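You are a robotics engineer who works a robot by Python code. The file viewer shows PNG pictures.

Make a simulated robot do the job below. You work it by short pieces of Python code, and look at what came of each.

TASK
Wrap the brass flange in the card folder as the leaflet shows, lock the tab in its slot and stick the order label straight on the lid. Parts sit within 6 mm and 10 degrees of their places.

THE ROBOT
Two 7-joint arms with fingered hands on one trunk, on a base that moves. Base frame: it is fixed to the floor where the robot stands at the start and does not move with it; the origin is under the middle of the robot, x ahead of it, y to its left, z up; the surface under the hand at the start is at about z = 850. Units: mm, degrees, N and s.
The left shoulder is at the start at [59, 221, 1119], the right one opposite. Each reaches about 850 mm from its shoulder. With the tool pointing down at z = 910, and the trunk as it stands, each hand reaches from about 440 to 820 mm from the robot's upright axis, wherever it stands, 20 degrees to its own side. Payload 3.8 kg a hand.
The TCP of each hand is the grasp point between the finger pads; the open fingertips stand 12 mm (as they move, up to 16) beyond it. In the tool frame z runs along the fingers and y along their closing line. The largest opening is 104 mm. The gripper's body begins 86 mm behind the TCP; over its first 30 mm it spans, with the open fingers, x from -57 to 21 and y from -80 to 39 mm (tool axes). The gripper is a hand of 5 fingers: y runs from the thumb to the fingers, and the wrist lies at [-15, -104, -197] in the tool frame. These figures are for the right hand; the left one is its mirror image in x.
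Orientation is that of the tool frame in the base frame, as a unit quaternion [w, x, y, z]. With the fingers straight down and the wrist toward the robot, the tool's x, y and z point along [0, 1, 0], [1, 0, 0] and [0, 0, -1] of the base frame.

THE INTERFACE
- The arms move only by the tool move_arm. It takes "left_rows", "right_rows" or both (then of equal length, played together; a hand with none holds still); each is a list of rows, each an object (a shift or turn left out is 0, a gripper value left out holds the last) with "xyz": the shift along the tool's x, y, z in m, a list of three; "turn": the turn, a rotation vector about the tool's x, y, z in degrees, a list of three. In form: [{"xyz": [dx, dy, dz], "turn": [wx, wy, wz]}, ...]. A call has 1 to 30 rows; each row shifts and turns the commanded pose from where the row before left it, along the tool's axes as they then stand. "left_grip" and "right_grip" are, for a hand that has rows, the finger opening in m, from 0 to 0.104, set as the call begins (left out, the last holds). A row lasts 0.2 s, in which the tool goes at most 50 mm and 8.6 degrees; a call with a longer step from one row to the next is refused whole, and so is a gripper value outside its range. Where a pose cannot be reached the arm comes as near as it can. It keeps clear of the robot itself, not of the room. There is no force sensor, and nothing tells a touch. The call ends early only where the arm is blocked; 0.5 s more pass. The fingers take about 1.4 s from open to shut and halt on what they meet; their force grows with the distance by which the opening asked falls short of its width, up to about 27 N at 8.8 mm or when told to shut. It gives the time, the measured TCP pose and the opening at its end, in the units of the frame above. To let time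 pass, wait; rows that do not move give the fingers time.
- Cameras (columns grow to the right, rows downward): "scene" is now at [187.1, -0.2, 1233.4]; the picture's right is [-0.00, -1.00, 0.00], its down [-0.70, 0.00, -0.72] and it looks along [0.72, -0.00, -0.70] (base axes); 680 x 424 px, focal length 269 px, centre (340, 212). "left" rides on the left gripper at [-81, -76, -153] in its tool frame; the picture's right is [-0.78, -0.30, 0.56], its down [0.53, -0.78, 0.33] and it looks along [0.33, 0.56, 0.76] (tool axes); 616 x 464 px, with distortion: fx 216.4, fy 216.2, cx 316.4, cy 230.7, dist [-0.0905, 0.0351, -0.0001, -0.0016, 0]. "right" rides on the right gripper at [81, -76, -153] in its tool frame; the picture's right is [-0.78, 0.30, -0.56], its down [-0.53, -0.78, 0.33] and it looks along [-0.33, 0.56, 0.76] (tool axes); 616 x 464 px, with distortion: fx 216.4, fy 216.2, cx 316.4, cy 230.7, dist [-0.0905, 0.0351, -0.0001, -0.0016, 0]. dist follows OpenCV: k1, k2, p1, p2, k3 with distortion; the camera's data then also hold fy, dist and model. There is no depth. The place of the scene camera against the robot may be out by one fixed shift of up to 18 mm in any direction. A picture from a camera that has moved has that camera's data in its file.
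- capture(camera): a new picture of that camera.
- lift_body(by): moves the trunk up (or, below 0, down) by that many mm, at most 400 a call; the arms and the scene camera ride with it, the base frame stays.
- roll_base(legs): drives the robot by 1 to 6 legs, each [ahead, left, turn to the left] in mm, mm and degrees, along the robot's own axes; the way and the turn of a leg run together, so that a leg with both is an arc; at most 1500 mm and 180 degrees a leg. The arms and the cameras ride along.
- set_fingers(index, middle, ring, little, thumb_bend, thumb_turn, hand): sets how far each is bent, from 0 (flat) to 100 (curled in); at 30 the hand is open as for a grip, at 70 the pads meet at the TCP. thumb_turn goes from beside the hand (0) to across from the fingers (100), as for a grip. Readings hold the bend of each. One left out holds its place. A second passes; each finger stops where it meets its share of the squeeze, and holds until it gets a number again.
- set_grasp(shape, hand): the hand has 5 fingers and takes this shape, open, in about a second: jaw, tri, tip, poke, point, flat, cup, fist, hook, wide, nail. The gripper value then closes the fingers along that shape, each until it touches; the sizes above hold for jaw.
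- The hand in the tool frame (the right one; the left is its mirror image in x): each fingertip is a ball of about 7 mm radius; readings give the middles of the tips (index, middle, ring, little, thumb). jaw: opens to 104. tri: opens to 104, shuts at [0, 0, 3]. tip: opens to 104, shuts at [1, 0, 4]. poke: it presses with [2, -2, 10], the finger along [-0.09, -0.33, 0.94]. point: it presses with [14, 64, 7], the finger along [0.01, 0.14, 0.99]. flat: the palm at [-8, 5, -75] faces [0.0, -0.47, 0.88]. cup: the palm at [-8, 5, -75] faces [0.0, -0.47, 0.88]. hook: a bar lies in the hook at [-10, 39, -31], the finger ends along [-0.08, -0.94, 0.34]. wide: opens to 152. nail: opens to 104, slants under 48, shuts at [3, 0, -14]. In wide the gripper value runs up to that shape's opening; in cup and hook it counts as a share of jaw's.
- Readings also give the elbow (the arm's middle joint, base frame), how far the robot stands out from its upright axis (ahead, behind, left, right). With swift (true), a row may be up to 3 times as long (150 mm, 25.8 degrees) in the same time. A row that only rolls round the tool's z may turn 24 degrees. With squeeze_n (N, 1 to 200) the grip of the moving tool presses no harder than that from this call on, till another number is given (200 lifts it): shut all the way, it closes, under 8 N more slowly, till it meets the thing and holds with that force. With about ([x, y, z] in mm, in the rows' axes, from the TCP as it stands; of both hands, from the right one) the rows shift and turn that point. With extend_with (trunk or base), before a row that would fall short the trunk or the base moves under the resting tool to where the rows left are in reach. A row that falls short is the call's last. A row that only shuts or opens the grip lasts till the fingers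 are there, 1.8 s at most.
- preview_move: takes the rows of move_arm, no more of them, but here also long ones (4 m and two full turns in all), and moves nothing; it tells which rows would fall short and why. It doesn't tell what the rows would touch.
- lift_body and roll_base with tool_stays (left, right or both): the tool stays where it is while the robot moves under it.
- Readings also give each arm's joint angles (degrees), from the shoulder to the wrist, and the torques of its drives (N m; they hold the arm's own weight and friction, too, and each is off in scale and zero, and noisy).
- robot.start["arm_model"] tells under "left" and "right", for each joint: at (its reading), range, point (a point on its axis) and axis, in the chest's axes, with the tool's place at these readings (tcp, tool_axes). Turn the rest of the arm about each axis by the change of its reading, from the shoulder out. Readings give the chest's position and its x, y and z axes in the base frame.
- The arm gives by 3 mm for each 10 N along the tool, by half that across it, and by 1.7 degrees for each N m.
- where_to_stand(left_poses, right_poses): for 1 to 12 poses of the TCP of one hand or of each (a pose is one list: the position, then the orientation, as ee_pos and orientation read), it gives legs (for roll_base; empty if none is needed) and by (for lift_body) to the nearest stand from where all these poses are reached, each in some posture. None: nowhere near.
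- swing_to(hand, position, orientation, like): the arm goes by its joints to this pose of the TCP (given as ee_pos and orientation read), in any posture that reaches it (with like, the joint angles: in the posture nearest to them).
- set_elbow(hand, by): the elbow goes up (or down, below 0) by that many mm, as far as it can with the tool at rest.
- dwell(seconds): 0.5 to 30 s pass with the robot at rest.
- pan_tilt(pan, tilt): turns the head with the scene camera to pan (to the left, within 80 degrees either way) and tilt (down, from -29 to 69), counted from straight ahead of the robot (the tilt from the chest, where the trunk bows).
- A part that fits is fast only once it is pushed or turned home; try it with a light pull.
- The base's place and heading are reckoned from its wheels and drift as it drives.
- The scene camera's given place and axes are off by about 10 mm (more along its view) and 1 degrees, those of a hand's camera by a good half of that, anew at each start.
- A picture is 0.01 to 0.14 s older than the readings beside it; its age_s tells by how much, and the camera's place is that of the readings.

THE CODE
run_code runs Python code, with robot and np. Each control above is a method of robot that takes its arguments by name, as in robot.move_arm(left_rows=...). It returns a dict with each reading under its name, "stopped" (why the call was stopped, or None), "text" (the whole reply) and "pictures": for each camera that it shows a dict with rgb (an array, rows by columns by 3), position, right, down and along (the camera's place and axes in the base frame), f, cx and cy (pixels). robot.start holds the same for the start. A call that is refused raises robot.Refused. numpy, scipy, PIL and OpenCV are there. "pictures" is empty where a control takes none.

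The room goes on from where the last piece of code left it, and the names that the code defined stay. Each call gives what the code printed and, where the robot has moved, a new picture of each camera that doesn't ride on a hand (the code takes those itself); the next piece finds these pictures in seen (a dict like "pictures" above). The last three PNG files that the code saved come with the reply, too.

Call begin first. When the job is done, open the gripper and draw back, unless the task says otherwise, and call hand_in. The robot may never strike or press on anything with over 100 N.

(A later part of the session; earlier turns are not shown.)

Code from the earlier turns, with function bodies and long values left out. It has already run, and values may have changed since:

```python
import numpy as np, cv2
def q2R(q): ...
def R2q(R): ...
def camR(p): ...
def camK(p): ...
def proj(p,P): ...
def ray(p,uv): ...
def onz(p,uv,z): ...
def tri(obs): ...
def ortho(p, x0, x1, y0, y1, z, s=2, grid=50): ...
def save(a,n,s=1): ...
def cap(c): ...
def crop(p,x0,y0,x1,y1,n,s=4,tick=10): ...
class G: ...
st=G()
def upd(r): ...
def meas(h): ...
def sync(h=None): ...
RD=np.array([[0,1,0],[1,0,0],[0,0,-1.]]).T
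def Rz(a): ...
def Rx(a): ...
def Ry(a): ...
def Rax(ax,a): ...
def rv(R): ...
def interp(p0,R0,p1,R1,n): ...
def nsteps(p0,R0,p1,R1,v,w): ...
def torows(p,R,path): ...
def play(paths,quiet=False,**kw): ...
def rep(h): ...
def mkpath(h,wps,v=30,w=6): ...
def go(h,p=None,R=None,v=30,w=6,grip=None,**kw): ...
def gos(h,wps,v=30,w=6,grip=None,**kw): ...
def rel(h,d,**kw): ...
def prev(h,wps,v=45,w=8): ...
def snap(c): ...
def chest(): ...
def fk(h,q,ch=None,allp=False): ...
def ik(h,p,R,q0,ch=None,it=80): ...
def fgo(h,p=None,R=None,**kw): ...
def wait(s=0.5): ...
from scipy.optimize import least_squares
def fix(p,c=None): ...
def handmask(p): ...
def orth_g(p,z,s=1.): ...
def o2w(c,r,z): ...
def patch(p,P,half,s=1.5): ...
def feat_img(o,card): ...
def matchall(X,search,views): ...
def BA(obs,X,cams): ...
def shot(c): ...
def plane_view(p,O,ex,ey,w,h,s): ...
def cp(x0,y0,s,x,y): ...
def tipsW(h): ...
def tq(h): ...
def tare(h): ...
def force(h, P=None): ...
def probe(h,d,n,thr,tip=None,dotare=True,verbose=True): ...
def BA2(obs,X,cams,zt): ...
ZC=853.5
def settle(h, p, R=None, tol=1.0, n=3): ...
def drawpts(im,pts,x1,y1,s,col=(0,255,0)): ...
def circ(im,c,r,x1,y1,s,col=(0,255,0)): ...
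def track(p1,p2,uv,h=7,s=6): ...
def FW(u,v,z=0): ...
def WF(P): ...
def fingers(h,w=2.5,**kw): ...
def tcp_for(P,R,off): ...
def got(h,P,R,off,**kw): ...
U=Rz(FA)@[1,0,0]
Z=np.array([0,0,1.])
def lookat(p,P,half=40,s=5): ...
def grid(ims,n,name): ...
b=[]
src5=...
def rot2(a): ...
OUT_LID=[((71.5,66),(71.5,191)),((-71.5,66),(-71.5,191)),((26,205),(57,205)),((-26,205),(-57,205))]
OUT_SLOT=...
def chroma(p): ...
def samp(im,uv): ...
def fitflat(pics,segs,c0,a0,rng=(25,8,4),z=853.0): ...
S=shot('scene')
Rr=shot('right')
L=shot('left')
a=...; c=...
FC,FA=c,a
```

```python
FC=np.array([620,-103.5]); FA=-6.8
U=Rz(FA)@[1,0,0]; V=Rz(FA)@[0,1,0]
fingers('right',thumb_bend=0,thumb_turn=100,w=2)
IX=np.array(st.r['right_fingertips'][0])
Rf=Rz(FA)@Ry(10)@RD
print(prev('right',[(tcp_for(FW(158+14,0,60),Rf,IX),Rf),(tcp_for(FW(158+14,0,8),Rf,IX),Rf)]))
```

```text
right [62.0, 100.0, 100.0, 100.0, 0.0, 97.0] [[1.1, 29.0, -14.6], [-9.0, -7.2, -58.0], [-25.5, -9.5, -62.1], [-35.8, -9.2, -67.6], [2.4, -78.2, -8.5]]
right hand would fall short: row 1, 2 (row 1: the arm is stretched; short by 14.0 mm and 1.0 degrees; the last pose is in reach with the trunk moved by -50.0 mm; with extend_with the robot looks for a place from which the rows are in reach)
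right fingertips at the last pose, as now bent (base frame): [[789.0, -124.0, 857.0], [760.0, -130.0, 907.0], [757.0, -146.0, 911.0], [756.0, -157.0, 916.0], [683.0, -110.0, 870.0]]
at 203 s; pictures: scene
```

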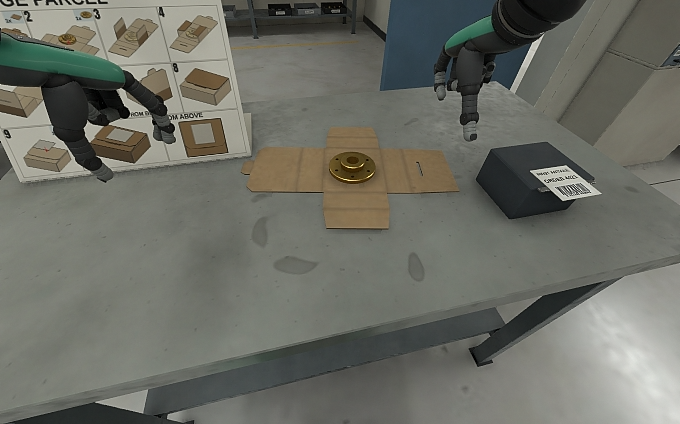

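```python
r=upd(robot.lift_body(by=-55)); sync(); print(st.r['chest position'],st.r['chest axes'],st.r['trunk travel left (down, up)']); rep('left'); rep('right')
fingers('right',thumb_turn=72,w=1)
print(prev('right',[(tcp_for(FW(158+14,0,60),Rf,IX),Rf),(tcp_for(FW(158+14,0,8),Rf,IX),Rf)]))
R1=shot('right'); save(R1['rgb'],'a.png',1.5)
```

```text
[43.4, 0.5, 1065.4] [[0.9682, 0.0, -0.2501], [0.0, 1.0, 0.0], [0.2501, 0.0, 0.9682]] [-145.0, 311.0]
left at [500.  200.4 945.6] err [0. 0. 0.] rot [0. 0. 0.] gap 70.1 j [ 64  60 -28 123  74 -86  18]
right at [ 558.9 -228.7  946.7] err [0. 0. 0.] rot [0. 0. 0.] gap 92.6 j [ 75  55 -40 115  57 -94  43]
right [62.0, 100.0, 100.0, 100.0, 4.0, 68.0] [[1.1, 29.0, -14.6], [-9.0, -7.2, -58.0], [-25.5, -9.5, -62.1], [-35.8, -9.2, -67.6], [43.5, -77.1, -14.8]]
every row is in reach
right fingertips at the last pose, as now bent (base frame): [[790.0, -125.0, 857.0], [761.0, -131.0, 906.0], [758.0, -147.0, 911.0], [758.0, -158.0, 916.0], [691.0, -71.0, 874.0]]
at 207 s; pictures: scene, a.png
```

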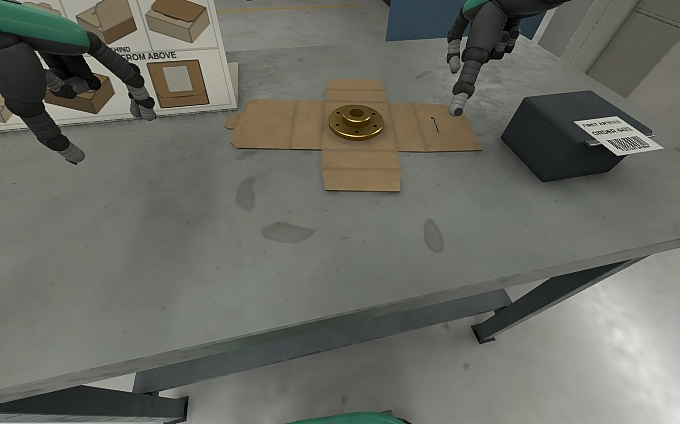

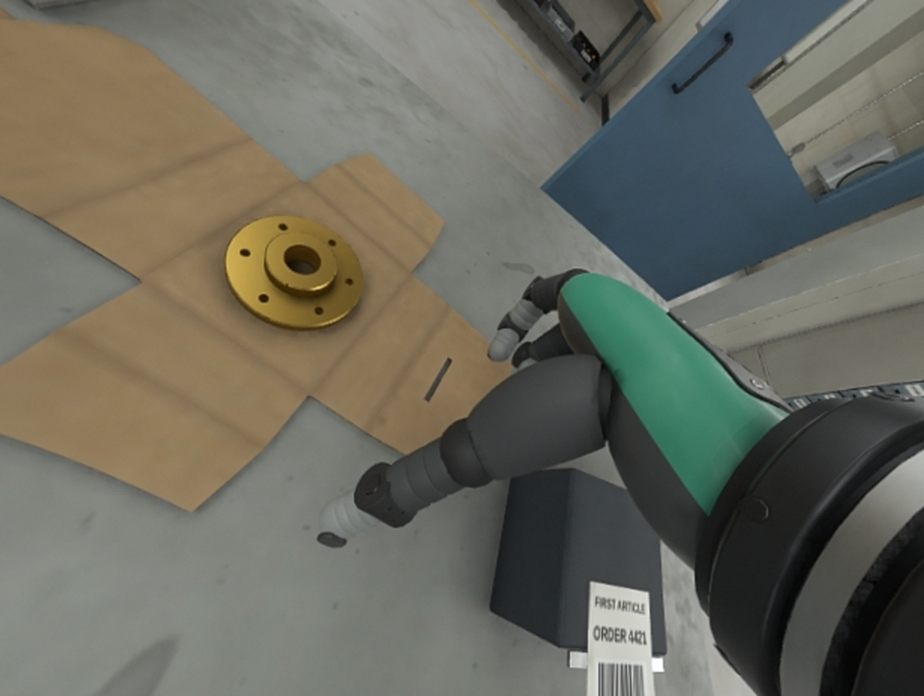

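```python
upd(robot.pan_tilt(pan=-10,tilt=24))
gos('right',[(tcp_for(FW(100,0,100),Rf,IX),Rf),(tcp_for(FW(158+14,0,60),Rf,IX),Rf)])
got('right',FW(158+14,0,15),Rf,IX,v=10)
probe('right',[0,0,-1.2],10,1.8,tip=0)
print(WF(tipsW('right')))
a=[]
for i in range(3):
    rel('right',-U*10,v=3,quiet=True); T=tipsW('right')
    print(WF(T[0]),force('right',T[0]))
    a.append(lookat(shot('right'),T[0]-U*20+V*20,60,4))
grid(a,3,'a.png')
```

```text
right at [ 759.3 -121.8  901.3] err [-0.5 -0.5  0.3] rot [-0.5  0.2  0. ] gap 99.1 j [102   2 -53  25  43 -78  25]
right at [ 759.6 -121.4  855.9] err [-0.2 -0.1 -0.1] rot [-0.5 -0.1  0.1] gap 99.2 j [ 96   4 -54  29  42 -75  27]
cmd [ 759.8 -121.3  854.8] e [-0.4 -0.4 -0.9] tip [ 790.4 -124.2  863.3] F [-0.1  0.  -0.2]
cmd [ 759.8 -121.3  853.6] e [-0.1 -0.2 -0.2] tip [ 790.7 -124.   862.8] F [-0.3  0.3 -0.3]
cmd [ 759.8 -121.3  852.4] e [ 0.3 -2.9 -1. ] tip [ 791.1 -126.7  860.8] F [-0.3  0.1 -0.3]
cmd [ 759.8 -121.3  851.2] e [-0.1 -1.3 -1.5] tip [ 790.7 -125.1  859.1] F [-0.8  0.3  0.8]
cmd [ 759.8 -121.3  850. ] e [-1.  -1.7 -0.9] tip [ 789.8 -125.5  858.5] F [-0.6  0.2  0.5]
cmd [ 759.8 -121.3  848.8] e [-0.8 -0.6 -0.8] tip [ 790.  -124.4  857.5] F [-0.6  0.3  2.3]
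[[171.2  -0.6   7.2]
 [142.8 -10.5  56.1]
 [141.3 -27.   60.7]
 [142.5 -37.2  66.1]
 [ 65.8  41.7  24.1]]
[165.4   0.2   6.3] [3.6 1.3 2.4]
[154.6  -0.1   6.4] [3.6 0.9 1.6]
[145.2  -0.3   7.1] [3.7 0.3 2.7]
at 219 s; pictures: scene, a.png
```

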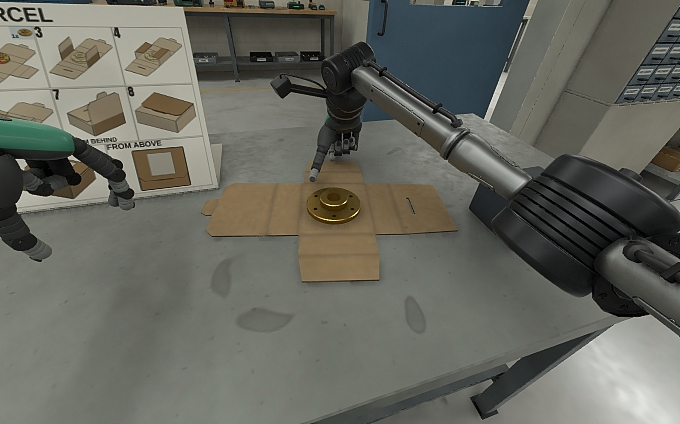

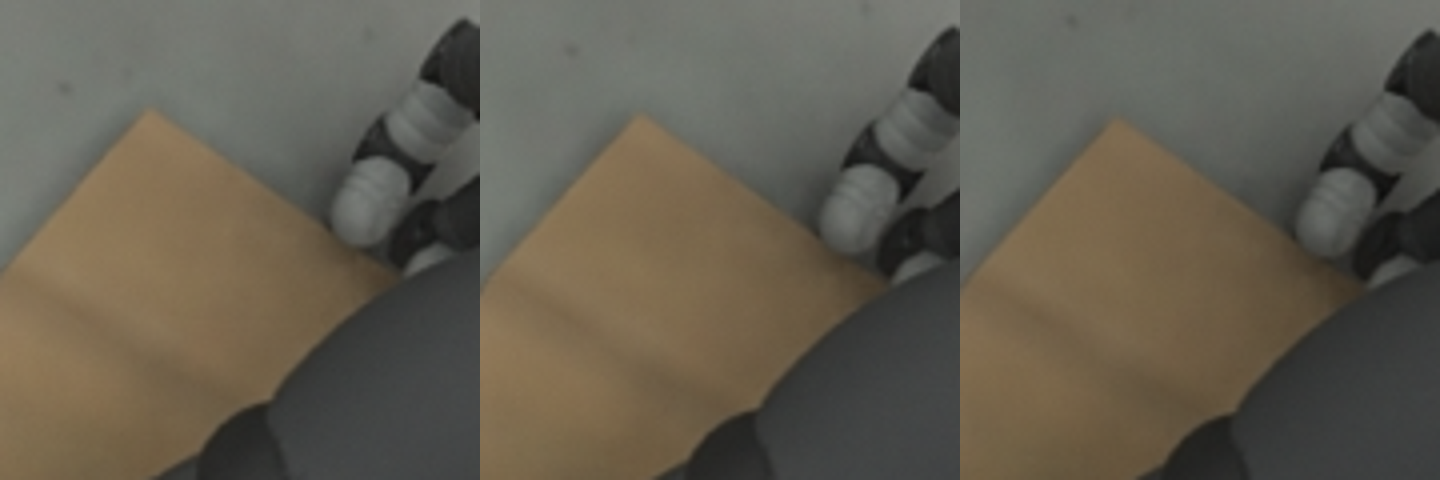

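```python
go('left',[600,130,990],Rz(-20)@RD,quiet=True)
a=[];b=[]; p0=st.cmd['right'][0].copy()
for du,dz in [(3.2,4),(6.7,8),(10.3,14),(14.3,20),(19.5,26),(26,33)]:
    go('right',p0-U*du+Z*dz,quiet=True,v=3); T=tipsW('right')
    print(WF(T[0]),force('right',T[0]))
    R1=shot('right'); L=shot('left')
    a.append(lookat(R1,T[0]-U*30+V*25-Z*5,65,3.5)); b.append(lookat(L,FW(100,10,13),55,4))
grid(a,3,'a.png'); grid(b,3,'b.png')
```

```text
[141.5   0.5   7.4] [ 2.6  0.6 -0.6]
[137.7   0.6  12.1] [ 2.1  1.  -0.5]
[134.5   1.1  18. ] [ 2.8  1.1 -0.6]
[131.1  -0.5  24.1] [ 2.9  0.9 -0.3]
[121.5   1.4  31.3] [-0.4  1.1 -0.3]
[113.1   1.5  39.5] [-0.4  1.6  0.3]
at 226 s; pictures: scene, a.png, b.png
```

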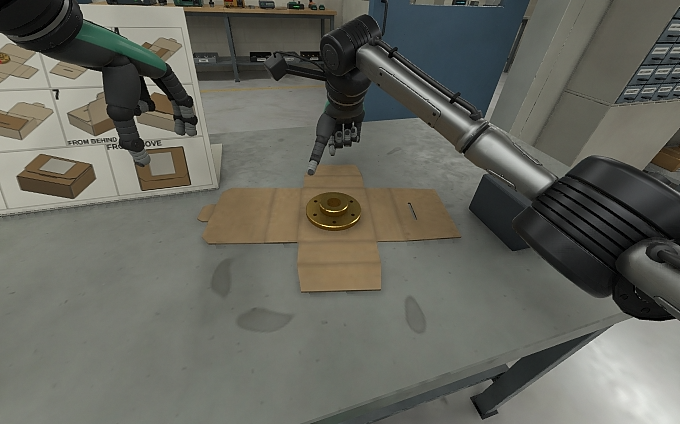

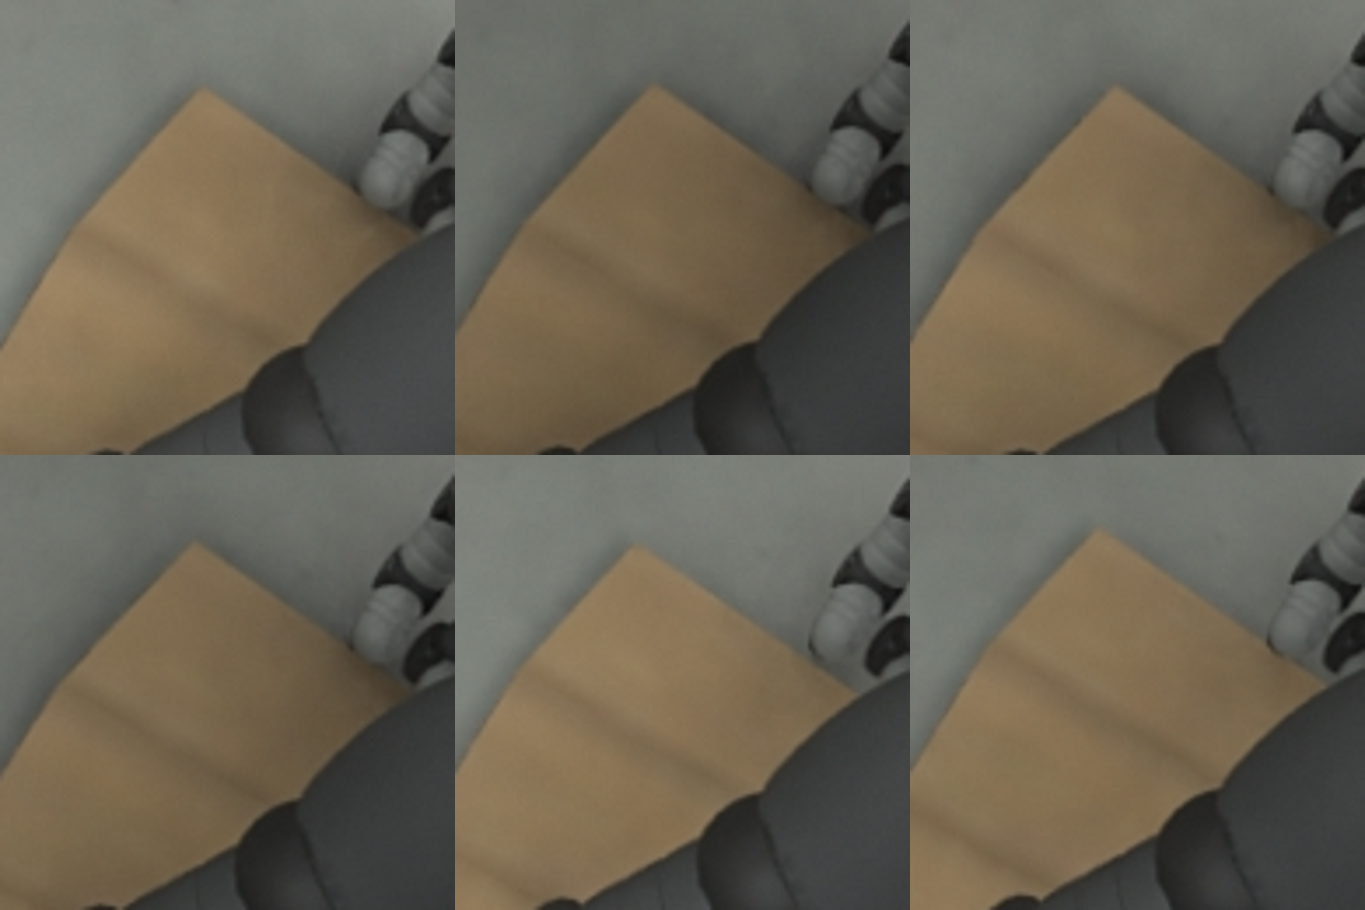

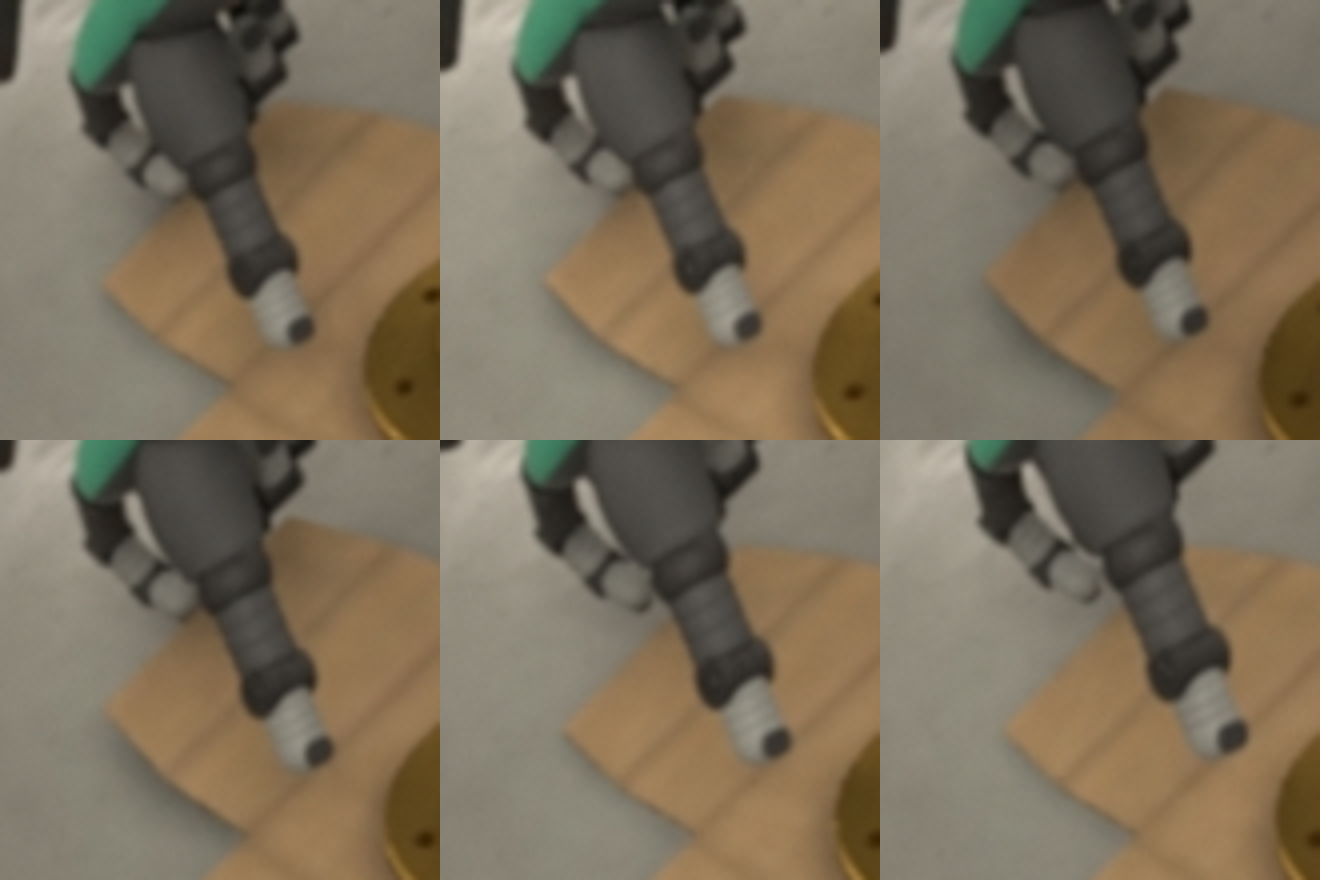

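```python
rel('right',[0,0,50],quiet=True)
go('right',[640,-230,960],Rf)
S=shot('scene'); Rr=shot('right')
for ps in ([S],[Rr]): c,a=fitflat(ps,OUT_LID+OUT_SLOT,FC+[-32,0],FA)
save(ortho(S,400,780,-330,140,ZC,2.6,20),'b.png')
```

```text
right at [ 638.  -231.6  959.9] err [-2.  -1.6 -0.1] rot [-0.4 -0.3  0.1] gap 99.8 j [  88   37  -46   84   52 -100   36]
folder [ 583.8 -101. ] -7.4 n 51 med 0.24
folder [ 585.5 -102.8] -7.77 n 42 med 0.32
at 228 s; pictures: scene, b.png
```

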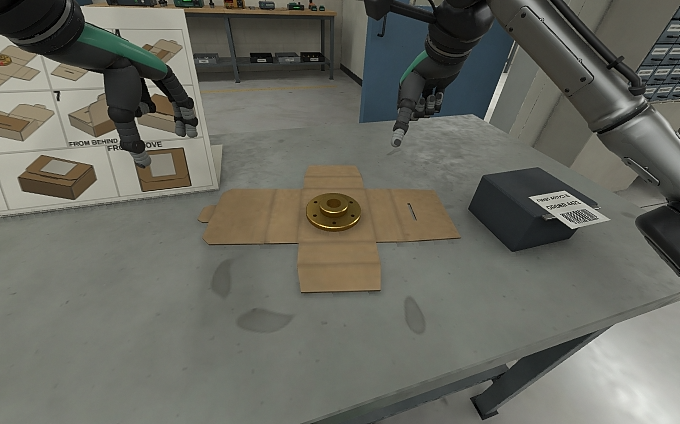

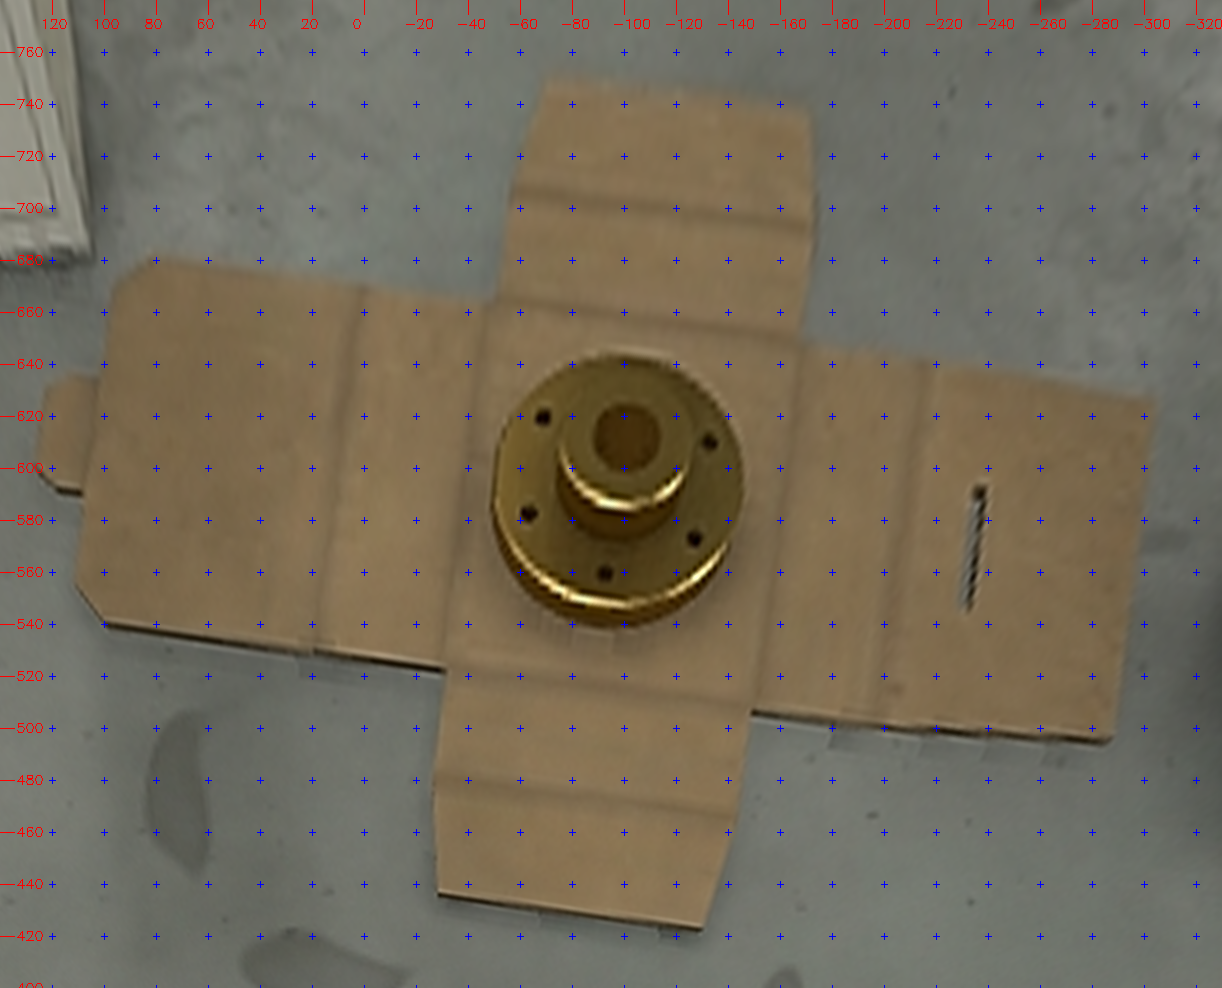

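```python
OUT_SLOT[-1]=((-62,-198.7),(62,-198.7))
FC=np.array([585.5,-98.8]); FA=-7.6
U=Rz(FA)@[1,0,0]; V=Rz(FA)@[0,1,0]
Rl=Rz(-70)@RD
print(prev('left',[(FW(-95,0,80),Rl),(FW(-95,0,12),Rl)]))
sync('left')
gos('left',[([500,50,970],Rz(-45)@RD),(FW(-95,0,60),Rl)],grip=40)
go('left',FW(-95,0,19),Rl,v=10)
probe('left',[0,0,-1.8],10,11)
Rf=Rz(FA)@Ry(10)@RD
gos('right',[(tcp_for(FW(158+14,0,70),Rf,IX),Rf)])
got('right',FW(158+14,0,13),Rf,IX,v=10)
probe('right',[0,0,-1.2],10,1.5,tip=0)
```

```text
every row is in reach
left fingertips at the last pose, as now bent (base frame): [[497.0, -130.0, 857.0], [514.0, -124.0, 857.0], [513.0, -72.0, 916.0], [522.0, -66.0, 923.0], [477.0, -47.0, 858.0]]
left at [492.2 -86.5 910.5] err [ 0.9 -0.3  0.2] rot [ 0.4 -0.2  0. ] gap 39.3 j [ 79  15 -53 100  67 -85   0]
left at [492.8 -85.9 866.8] err [ 1.5  0.3 -2.5] rot [ 0.2  0.3 -0.1] gap 39.3 j [ 74  17 -55 101  64 -81  -2]
cmd [491.3 -86.2 867.5] e [ 1.8  0.2 -1.2] tip [861.5 862.1 921.4 928.1 862.9] F [ 0.1 -0.1 -0.4]
cmd [491.3 -86.2 865.7] e [0.8 0.8 0.1] tip [861.  861.6 920.9 927.6 862.4] F [ 0.3 -1.  -0.7]
cmd [491.3 -86.2 863.9] e [0.6 0.7 1.6] tip [860.7 861.5 920.6 927.4 862.1] F [ 1.5 -0.8  2.1]
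cmd [491.3 -86.2 862.1] e [0.5 0.7 3.2] tip [860.7 861.3 920.4 927.2 861.7] F [ 1.7 -0.7  4.4]
cmd [491.3 -86.2 860.3] e [ 2.1 -0.2  5.1] tip [860.8 862.5 920.5 927.3 861.8] F [ 0.9 -1.2  6.9]
cmd [491.3 -86.2 858.5] e [ 1.9 -0.3  6.8] tip [860.7 862.4 920.4 927.2 861.7] F [-0.5  0.9 11.8]
right at [ 724.2 -119.   911.1] err [-0.8 -0.5  0.1] rot [-0.4 -0.3  0.4] gap 99.9 j [ 95  12 -53  51  43 -88  35]
right at [ 725.4 -118.1  852.6] err [ 0.4  0.4 -1.4] rot [-0.5 -0.4  0.4] gap 99.9 j [ 90  14 -56  53  42 -83  37]
cmd [ 725.  -118.5  852.8] e [-0.1  0.8 -2.9] tip [ 755.8 -120.   858.8] F [ 1.3  0.1 -0.8]
cmd [ 725.  -118.5  851.6] e [ 0.2 -0.8 -0.3] tip [ 756.1 -121.6  860.2] F [ 1.4  0.  -1.1]
cmd [ 725.  -118.5  850.4] e [-0.6 -0.3 -2.5] tip [ 755.3 -121.1  856.8] F [ 1.2  0.4 -0.8]
cmd [ 725.  -118.5  849.2] e [-1.7  0.  -1.1] tip [ 754.2 -120.8  857. ] F [ 0.9 -0.1 -1. ]
cmd [ 725.  -118.5  848. ] e [-1.9  0.4 -0.4] tip [ 754.  -120.5  856.5] F [ 1.7 -0.1  1.1]
cmd [ 725.  -118.5  846.8] e [ 0.1 -0.8  0.4] tip [ 755.  -121.7  857.6] F [1.4 0.7 1.8]
at 242 s; pictures: scene
```

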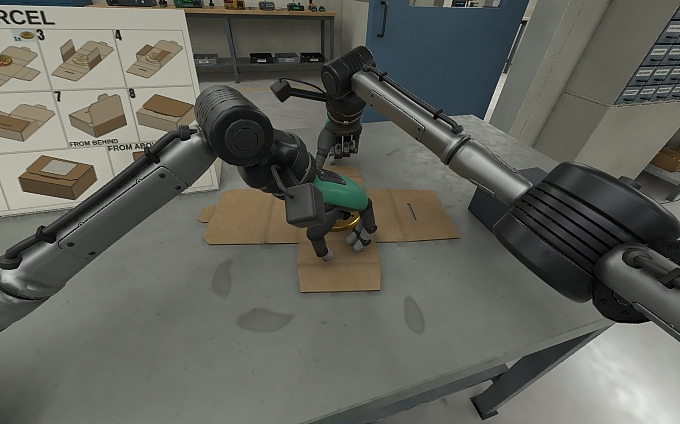

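```python
st.t0['right']=st.t0['right'].copy()
F0=np.array([1.3,0.1,-0.8])
def frc(h,tip): return force(h,tipsW(h)[tip])-F0
for i in range(10):
    rel('right',-U*(4 if i==0 else 1.8),quiet=True); T=tipsW('right'); F=frc('right',0)
    print(WF(T[0]),F)
    if F@U>5.5: break
p0=st.cmd['right'][0].copy(); a=[]; dl=0
for th in (6,12,18,24,30,36):
    c,s=np.cos(np.radians(th)),np.sin(np.radians(th)); er=U*c+Z*s
    go('right',p0-U*44+er*(44-dl)+Z*1.5+(U-er)*4,quiet=True,v=3); T=tipsW('right'); F=frc('right',0)
    print(th,WF(T[0]),F,'N',round(F@er,1),'dl',round(dl,1))
    dl+=np.clip((6-F@er)*0.4,-1,1.5)
    R1=shot('right'); a.append(lookat(R1,T[0]-U*30+V*25-Z*5,65,3.5))
    if F@er<1.5: break
grid(a,3,'a.png')
```

```text
[168.1  -0.8   6.1] [2.2 0.2 2.9]
[167.9  -1.    6.3] [ 1.7 -0.7  4.3]
[164.5  -0.3   6.8] [ 2.2 -0.1  3.1]
[164.2  -0.3   7.2] [ 3.4 -0.3  4.3]
[164.4  -1.9   7.3] [5.7 0.2 4.6]
6 [162.7  -1.6   8. ] [ 3.9 -0.2 -0.5] N 3.8 dl 0
12 [164.2   0.   11. ] [ 5.   0.5 -0.3] N 4.7 dl 0.9
18 [162.3  -0.7  15.2] [ 4.6 -0.4 -0.4] N 4.3 dl 1.4
24 [160.6  -0.3  17.3] [ 6.6 -0.4 -0.1] N 6.0 dl 2.1
30 [159.   -3.   22.2] [ 7.5 -0.7  0.9] N 7.0 dl 2.1
36 [160.7  -3.1  24.6] [ 7.8 -0.9  0.3] N 6.6 dl 1.7
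at 251 s; pictures: scene, a.png
```

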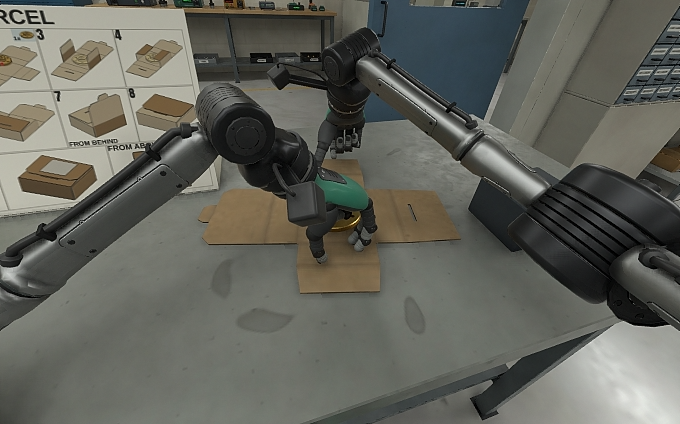

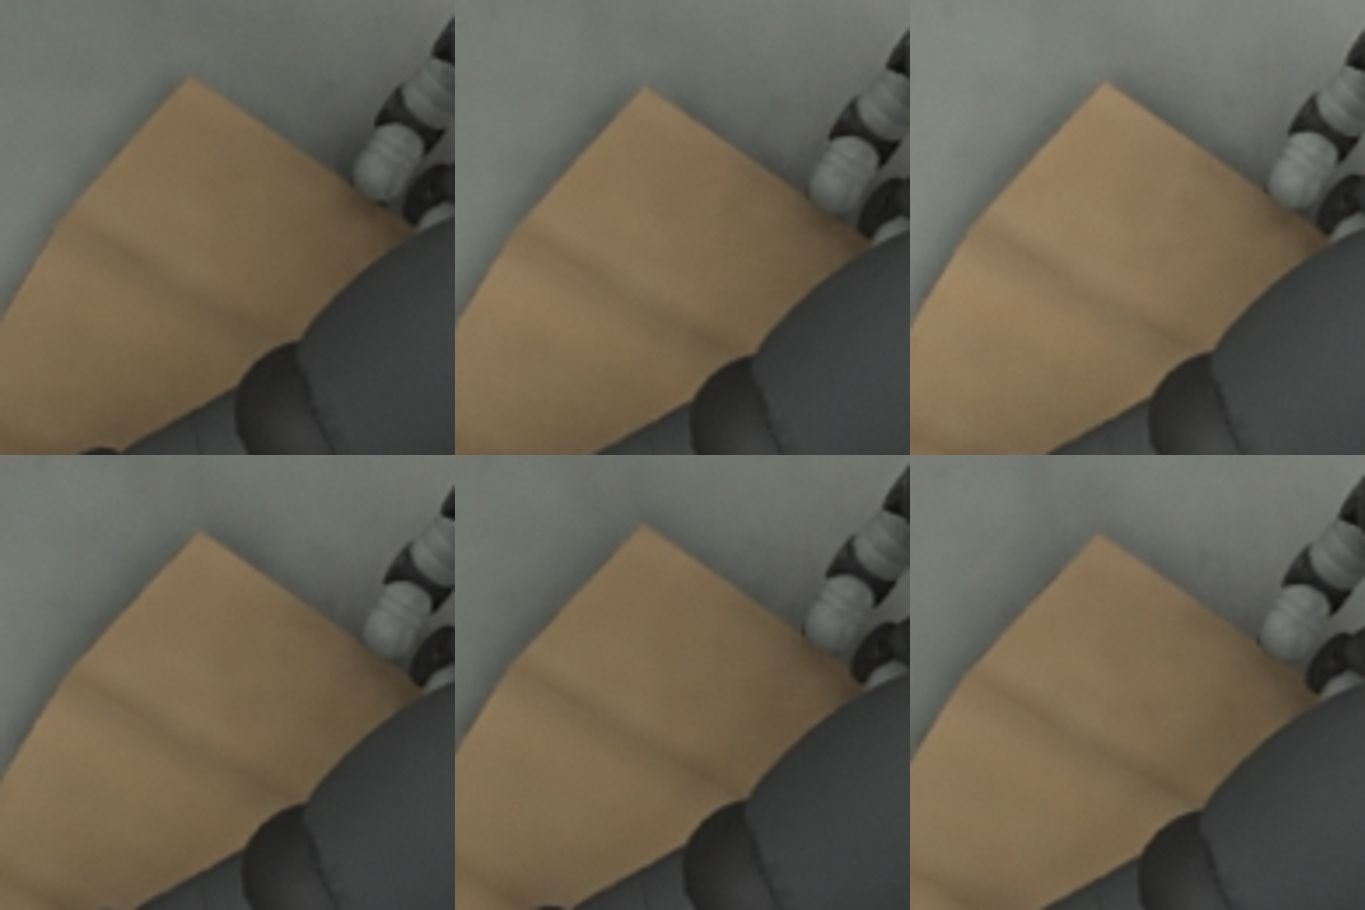

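```python
a=[]; du=2.0
for i in range(6):
    rel('right',-U*du+Z*3.5,quiet=True,v=3); T=tipsW('right'); F=frc('right',0)
    print(WF(T[0]),F,'du',round(du,1))
    du=np.clip(2.2+0.3*i+(7-F@U)*0.5,0.5,5)
    R1=shot('right'); a.append(lookat(R1,T[0]-U*30+V*25-Z*5,65,3.5))
    if F@U<1.0: break
grid(a,3,'a.png')
```

```text
[158.6  -2.2  30.1] [ 8.1 -1.3  0.7] du 2.0
[159.3  -1.1  33.4] [ 8.7 -1.5  0.5] du 1.6
[156.3  -1.3  37.5] [ 8.7 -1.8  1.5] du 1.6
[155.6  -1.6  41.2] [ 9.1 -1.7  1.9] du 1.9
[153.5  -0.8  43.3] [ 9.4 -1.   1.5] du 2.0
[151.3  -2.1  48.8] [ 9.4 -0.6  2.3] du 2.2
at 256 s; pictures: scene, a.png
```

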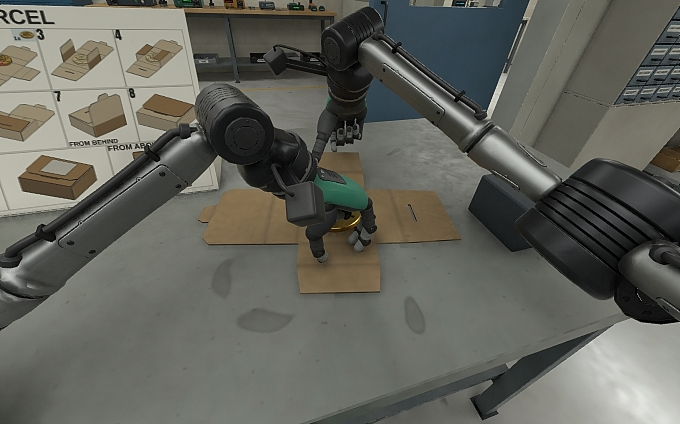

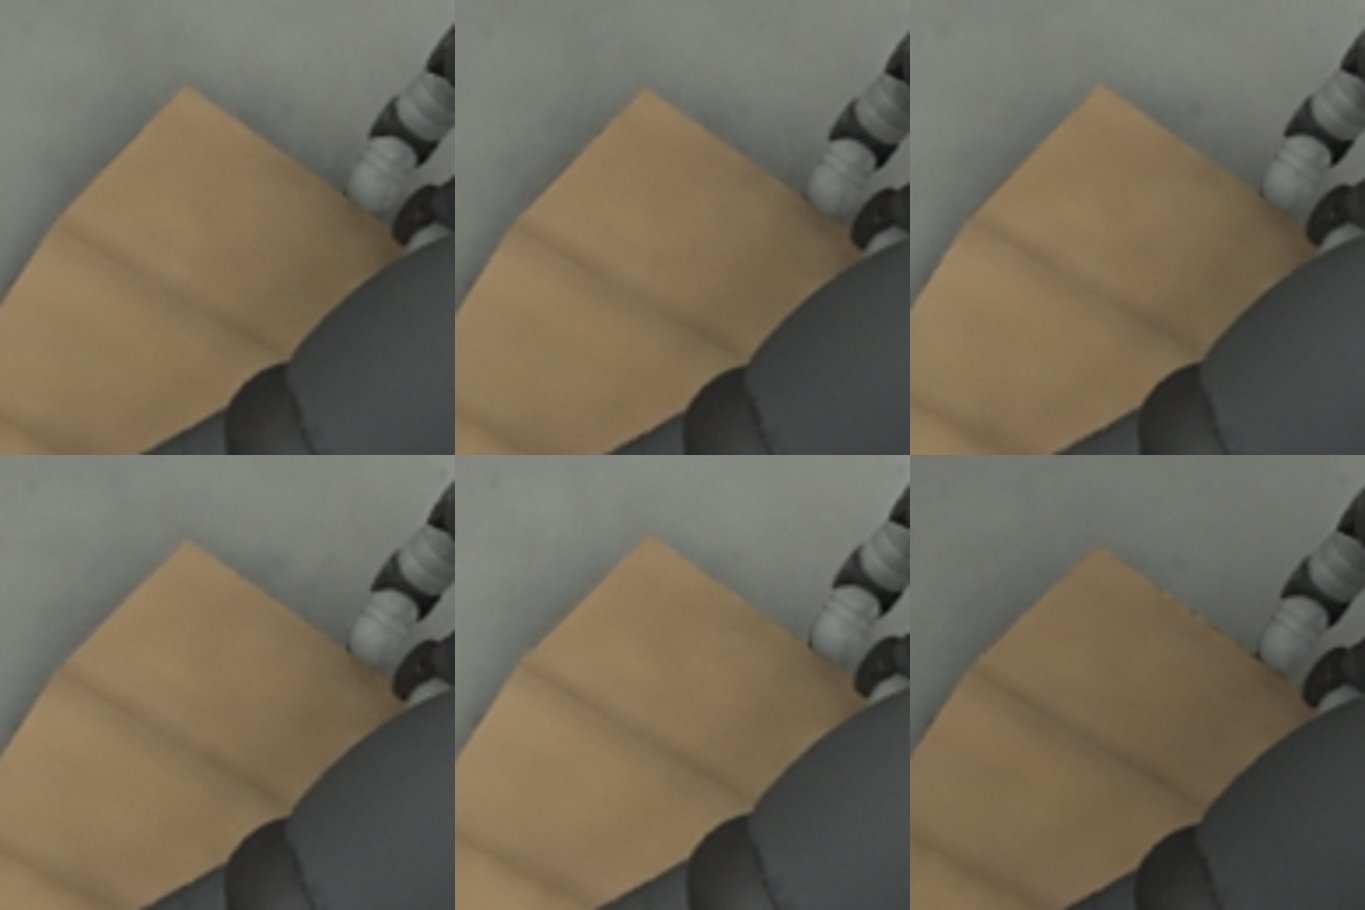

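```python
a=[]
for i in range(4):
    rel('right',-U*(2.8+0.4*i)+Z*3.5,quiet=True,v=3); T=tipsW('right'); F=frc('right',0)
    print(WF(T[0]),F)
    R1=shot('right'); a.append(lookat(R1,T[0]-U*30+V*25-Z*5,65,3.5))
    if F@U<1.0: break
rel('right',U*14+Z*6,quiet=True,v=3); T=tipsW('right'); print(WF(T[0]),frc('right',0))
R1=shot('right'); a.append(lookat(R1,T[0]-U*30+V*25-Z*25,65,3.5))
rel('right',U*14+Z*10,quiet=True,v=3); T=tipsW('right'); print(WF(T[0]),frc('right',0))
R1=shot('right'); a.append(lookat(R1,T[0]-U*40+V*25-Z*45,65,3.5))
grid(a,3,'a.png')
```

```text
[149.   -2.2  53.2] [ 8.5 -0.1  3.8]
[133.5  -1.6  55.4] [ 0.1  0.2 -0.1]
[147.3  -0.2  62.5] [-0.6  0.3  0.6]
[160.6  -0.   72.1] [-0.8  0.1  0.9]
at 261 s; pictures: scene, a.png
```

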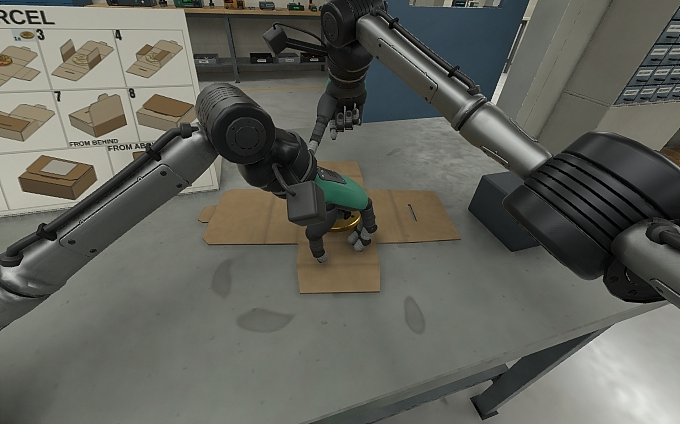

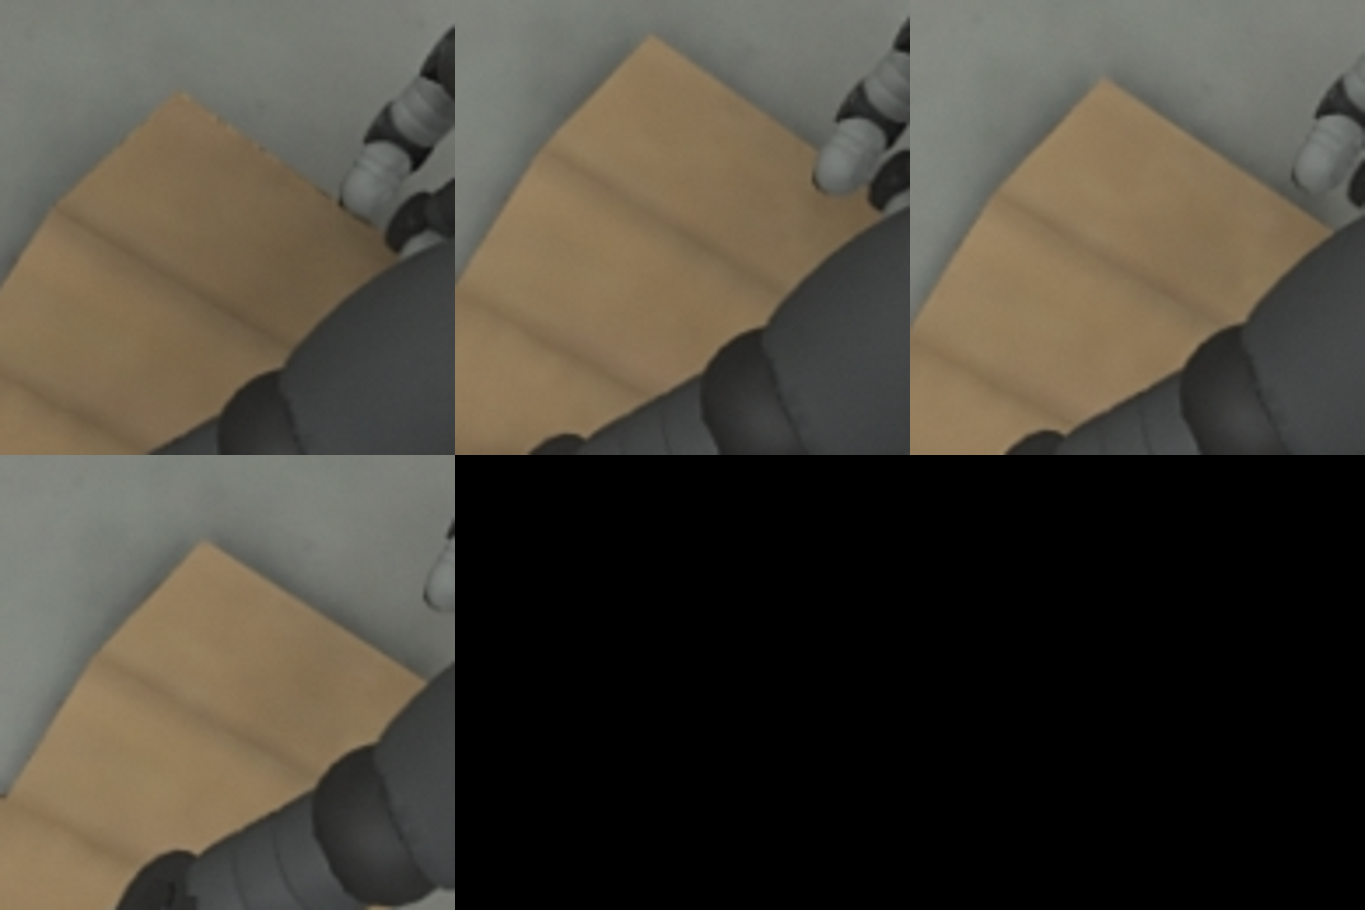

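```python
src6=r'''
ARMS={'far':(np.array([1,0]),71.5,[43,44],[59.5,59.5,51]),'near':(np.array([-1,0]),71.5,[43,44],[59.5,59.5,51]),
      'slot':(np.array([0,-1]),61.8,[46.5,90.4],[71.5,71.5,66]),'lid':(np.array([0,1]),61.8,[49,94,20],[71.5,71.5,71.5,23])}
ANG={'far':[0,0],'near':[0,0],'slot':[0,0],'lid':[0,0,0]}
def prof(name,ang):
    d,r0,Ls,ws=ARMS[name]; P=[np.array([r0,1.6])]; t=0
    for L,a in zip(Ls,ang):
        t+=np.radians(a); P.append(P[-1]+L*np.array([np.cos(t),np.sin(t)]))
    return np.array(P)
def AW(name,r,z,w=0):
    d=ARMS[name][0]; s=np.array([-d[1],d[0]]); q=d*r+s*w; return FW(q[0],q[1],z)
def WA(name,P):
    d=ARMS[name][0]; s=np.array([-d[1],d[0]]); q=WF(P); return np.array([q[:2]@d,q[2],q[:2]@s])
def armsegs(name,ang,creases=False):
    d,r0,Ls,ws=ARMS[name]; P=prof(name,ang); S=[]
    if name=='lid':
        c=P[2]+(P[1]-P[2])*12/94
        for sg in(1,-1):
            S+=[(AW(name,*P[0],sg*71.5),AW(name,*P[1],sg*71.5)),(AW(name,*P[1],sg*71.5),AW(name,*c,sg*71.5)),(AW(name,*c,sg*71.5),AW(name,*P[2],sg*59.5)),(AW(name,*P[2],sg*59.5),AW(name,*P[2],sg*23))]
            t=P[3]+(P[2]-P[3])*.35
            S+=[(AW(name,*P[2],sg*22.5),AW(name,*t,sg*22.5)),(AW(name,*t,sg*22.5),AW(name,*P[3],sg*16))]
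        S.append((AW(name,*P[3],-16),AW(name,*P[3],16)))
    else:
        for i in range(len(Ls)):
            for sg in(1,-1): S.append((AW(name,*P[i],sg*ws[i]),AW(name,*P[i+1],sg*ws[i+1])))
        S.append((AW(name,*P[-1],-ws[-1]),AW(name,*P[-1],ws[-1])))
    if creases:
        for i in range(2): S.append((AW(name,*P[i],-ws[i]),AW(name,*P[i],ws[i])))
        if name=='slot':
            q=P[1]+(P[2]-P[1])*27.5/90.4; S.append((AW(name,*q,-24),AW(name,*q,24)))
    return S
def overlay(p,P,half,s,names=None,extra=(),col=(0,255,0)):
    c=proj(p,P)[0].astype(int); x0,y0=c[0]-half,c[1]-half
    im=crop(p,x0,y0,x0+2*half,y0+2*half,None,s,10)
    for n in (ANG if names is None else names):
        for A,B in armsegs(n,ANG[n],True):
            uv=(proj(p,np.linspace(A,B,12))-[x0,y0]+.5)*s
            for q in uv:
                if abs(q).max()<5000: cv2.circle(im,tuple(q.round().astype(int).tolist()),1,col,-1)
    for Q in extra:
        q=(proj(p,Q)[0]-[x0,y0]+.5)*s; cv2.drawMarker(im,tuple(q.round().astype(int).tolist()),(255,0,255),0,10,1)
    return im
def edgemap(p):
    if 'em' not in p:
        ch=cv2.GaussianBlur(chroma(p),(0,0),.9); g=cv2.GaussianBlur(np.log(p['rgb'].mean(2).astype(np.float32)+10),(0,0),.9)
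        p['em']=[cv2.Sobel(a,cv2.CV_32F,dx,1-dx)/8 for a in (ch,g) for dx in(1,0)]
    return p['em']
def score(p,segs,wl=0.12):
    em=edgemap(p); A=np.array([s[0] for s in segs]); B=np.array([s[1] for s in segs])
    t=np.linspace(.06,.94,12); Q=A[:,None]+(B-A)[:,None]*t[None,:,None]
    uv=proj(p,Q.reshape(-1,3)).reshape(len(segs),-1,2); d=np.gradient(uv,axis=1); d/=np.linalg.norm(d,axis=2)[:,:,None]+1e-9
    uv=uv.reshape(-1,2); d=d.reshape(-1,2); v=[samp(e,uv) for e in em]
    g=np.minimum(abs(-v[0]*d[:,1]+v[1]*d[:,0]),.04)+np.minimum(wl*abs(-v[2]*d[:,1]+v[3]*d[:,0]),.012)
    return float((g.reshape(len(segs),-1).mean(1)*np.linalg.norm(B-A,axis=1)).sum())
def fitarm(pics,name,rngs,step=3):
    import itertools
    best=None
    def f(a): S=armsegs(name,a); return sum(score(p,S) for p in pics)
    c=[(f(a),a) for a in itertools.product(*[np.arange(lo,hi+.1,step) for lo,hi in rngs])]
    c.sort(reverse=True); a=c[0][1]
    for stp in (1.2,.4):
        c=[(f(np.array(a)+np.array(d)*stp),tuple(np.array(a)+np.array(d)*stp)) for d in itertools.product(*[((-2,-1,0,1,2) if lo!=hi else (0,)) for lo,hi in rngs])]
        c.sort(reverse=True); a=c[0][1]
    ANG[name]=[float(round(x,1)) for x in a]; print(name,ANG[name],'score',round(c[0][0],2),'profile',prof(name,a).ravel())
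'''
open('h6.py','w').write(src6); exec(src6)
S=shot('scene'); R1=shot('right'); L=shot('left')
fitarm([S,R1],'far',[(0,30),(0,40)],2)
save(np.hstack([overlay(S,FW(60,0,0),80,5),overlay(R1,FW(100,30,0),100,4)]),'a.png')
```

```text
far [9.6, -1.2] score 12.43 profile [ 71.5   1.6 113.9   8.8 157.4  15.2]
at 261 s; pictures: a.png
```

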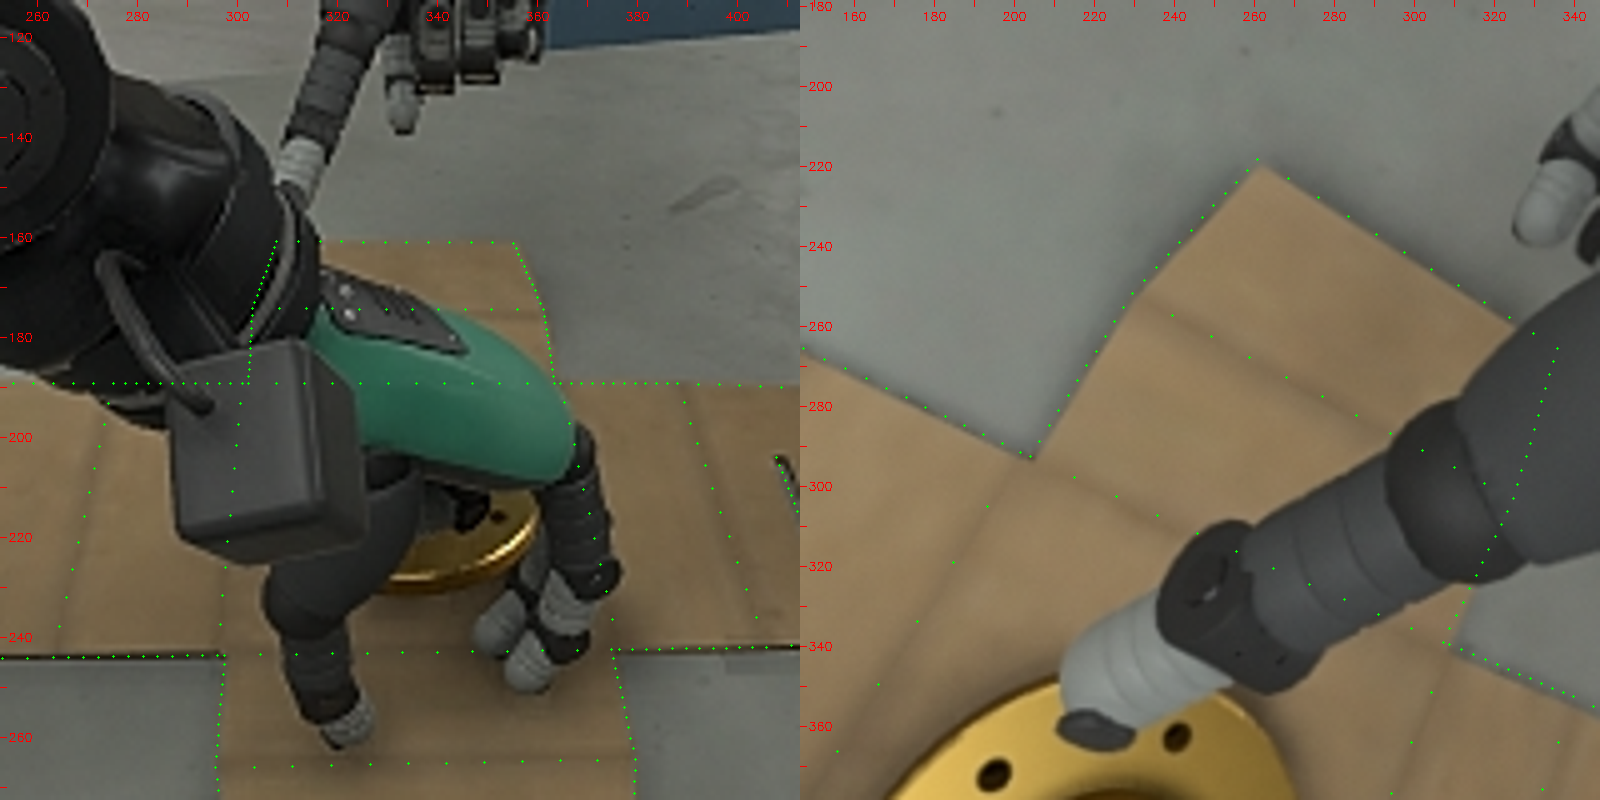

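```python
rel('right',U*10+Z*15,quiet=True)
upd(robot.set_grasp(shape='hook',hand='right')); wait(2)
print(st.r['right_bend'],st.r['right_fingertips'],st.r['right_finger_gap'])
print(WF(tipsW('right'))); print(WF(tipsW('left')))
R1=shot('right'); save(R1['rgb'],'a.png',2)
```

```text
[59.0, 53.0, 58.0, 67.0, 74.0, 13.0] [[8.3, 33.0, -17.0], [-10.4, 37.2, -10.0], [-27.8, 30.9, -16.3], [-47.1, 22.3, -30.6], [49.8, 49.6, -42.3]] 40.5
[[173.7   6.1  89. ]
 [176.7 -12.6  81.5]
 [171.5 -30.   88.9]
 [165.4 -49.2 104.6]
 [194.4  47.7 110.9]]
[[ -89.9  -28.4   11.2]
 [ -74.5  -20.5   11. ]
 [ -76.    17.6   72. ]
 [ -66.9   23.7   77.5]
 [-108.3   24.8   12.1]]
at 265 s; pictures: scene, a.png
```

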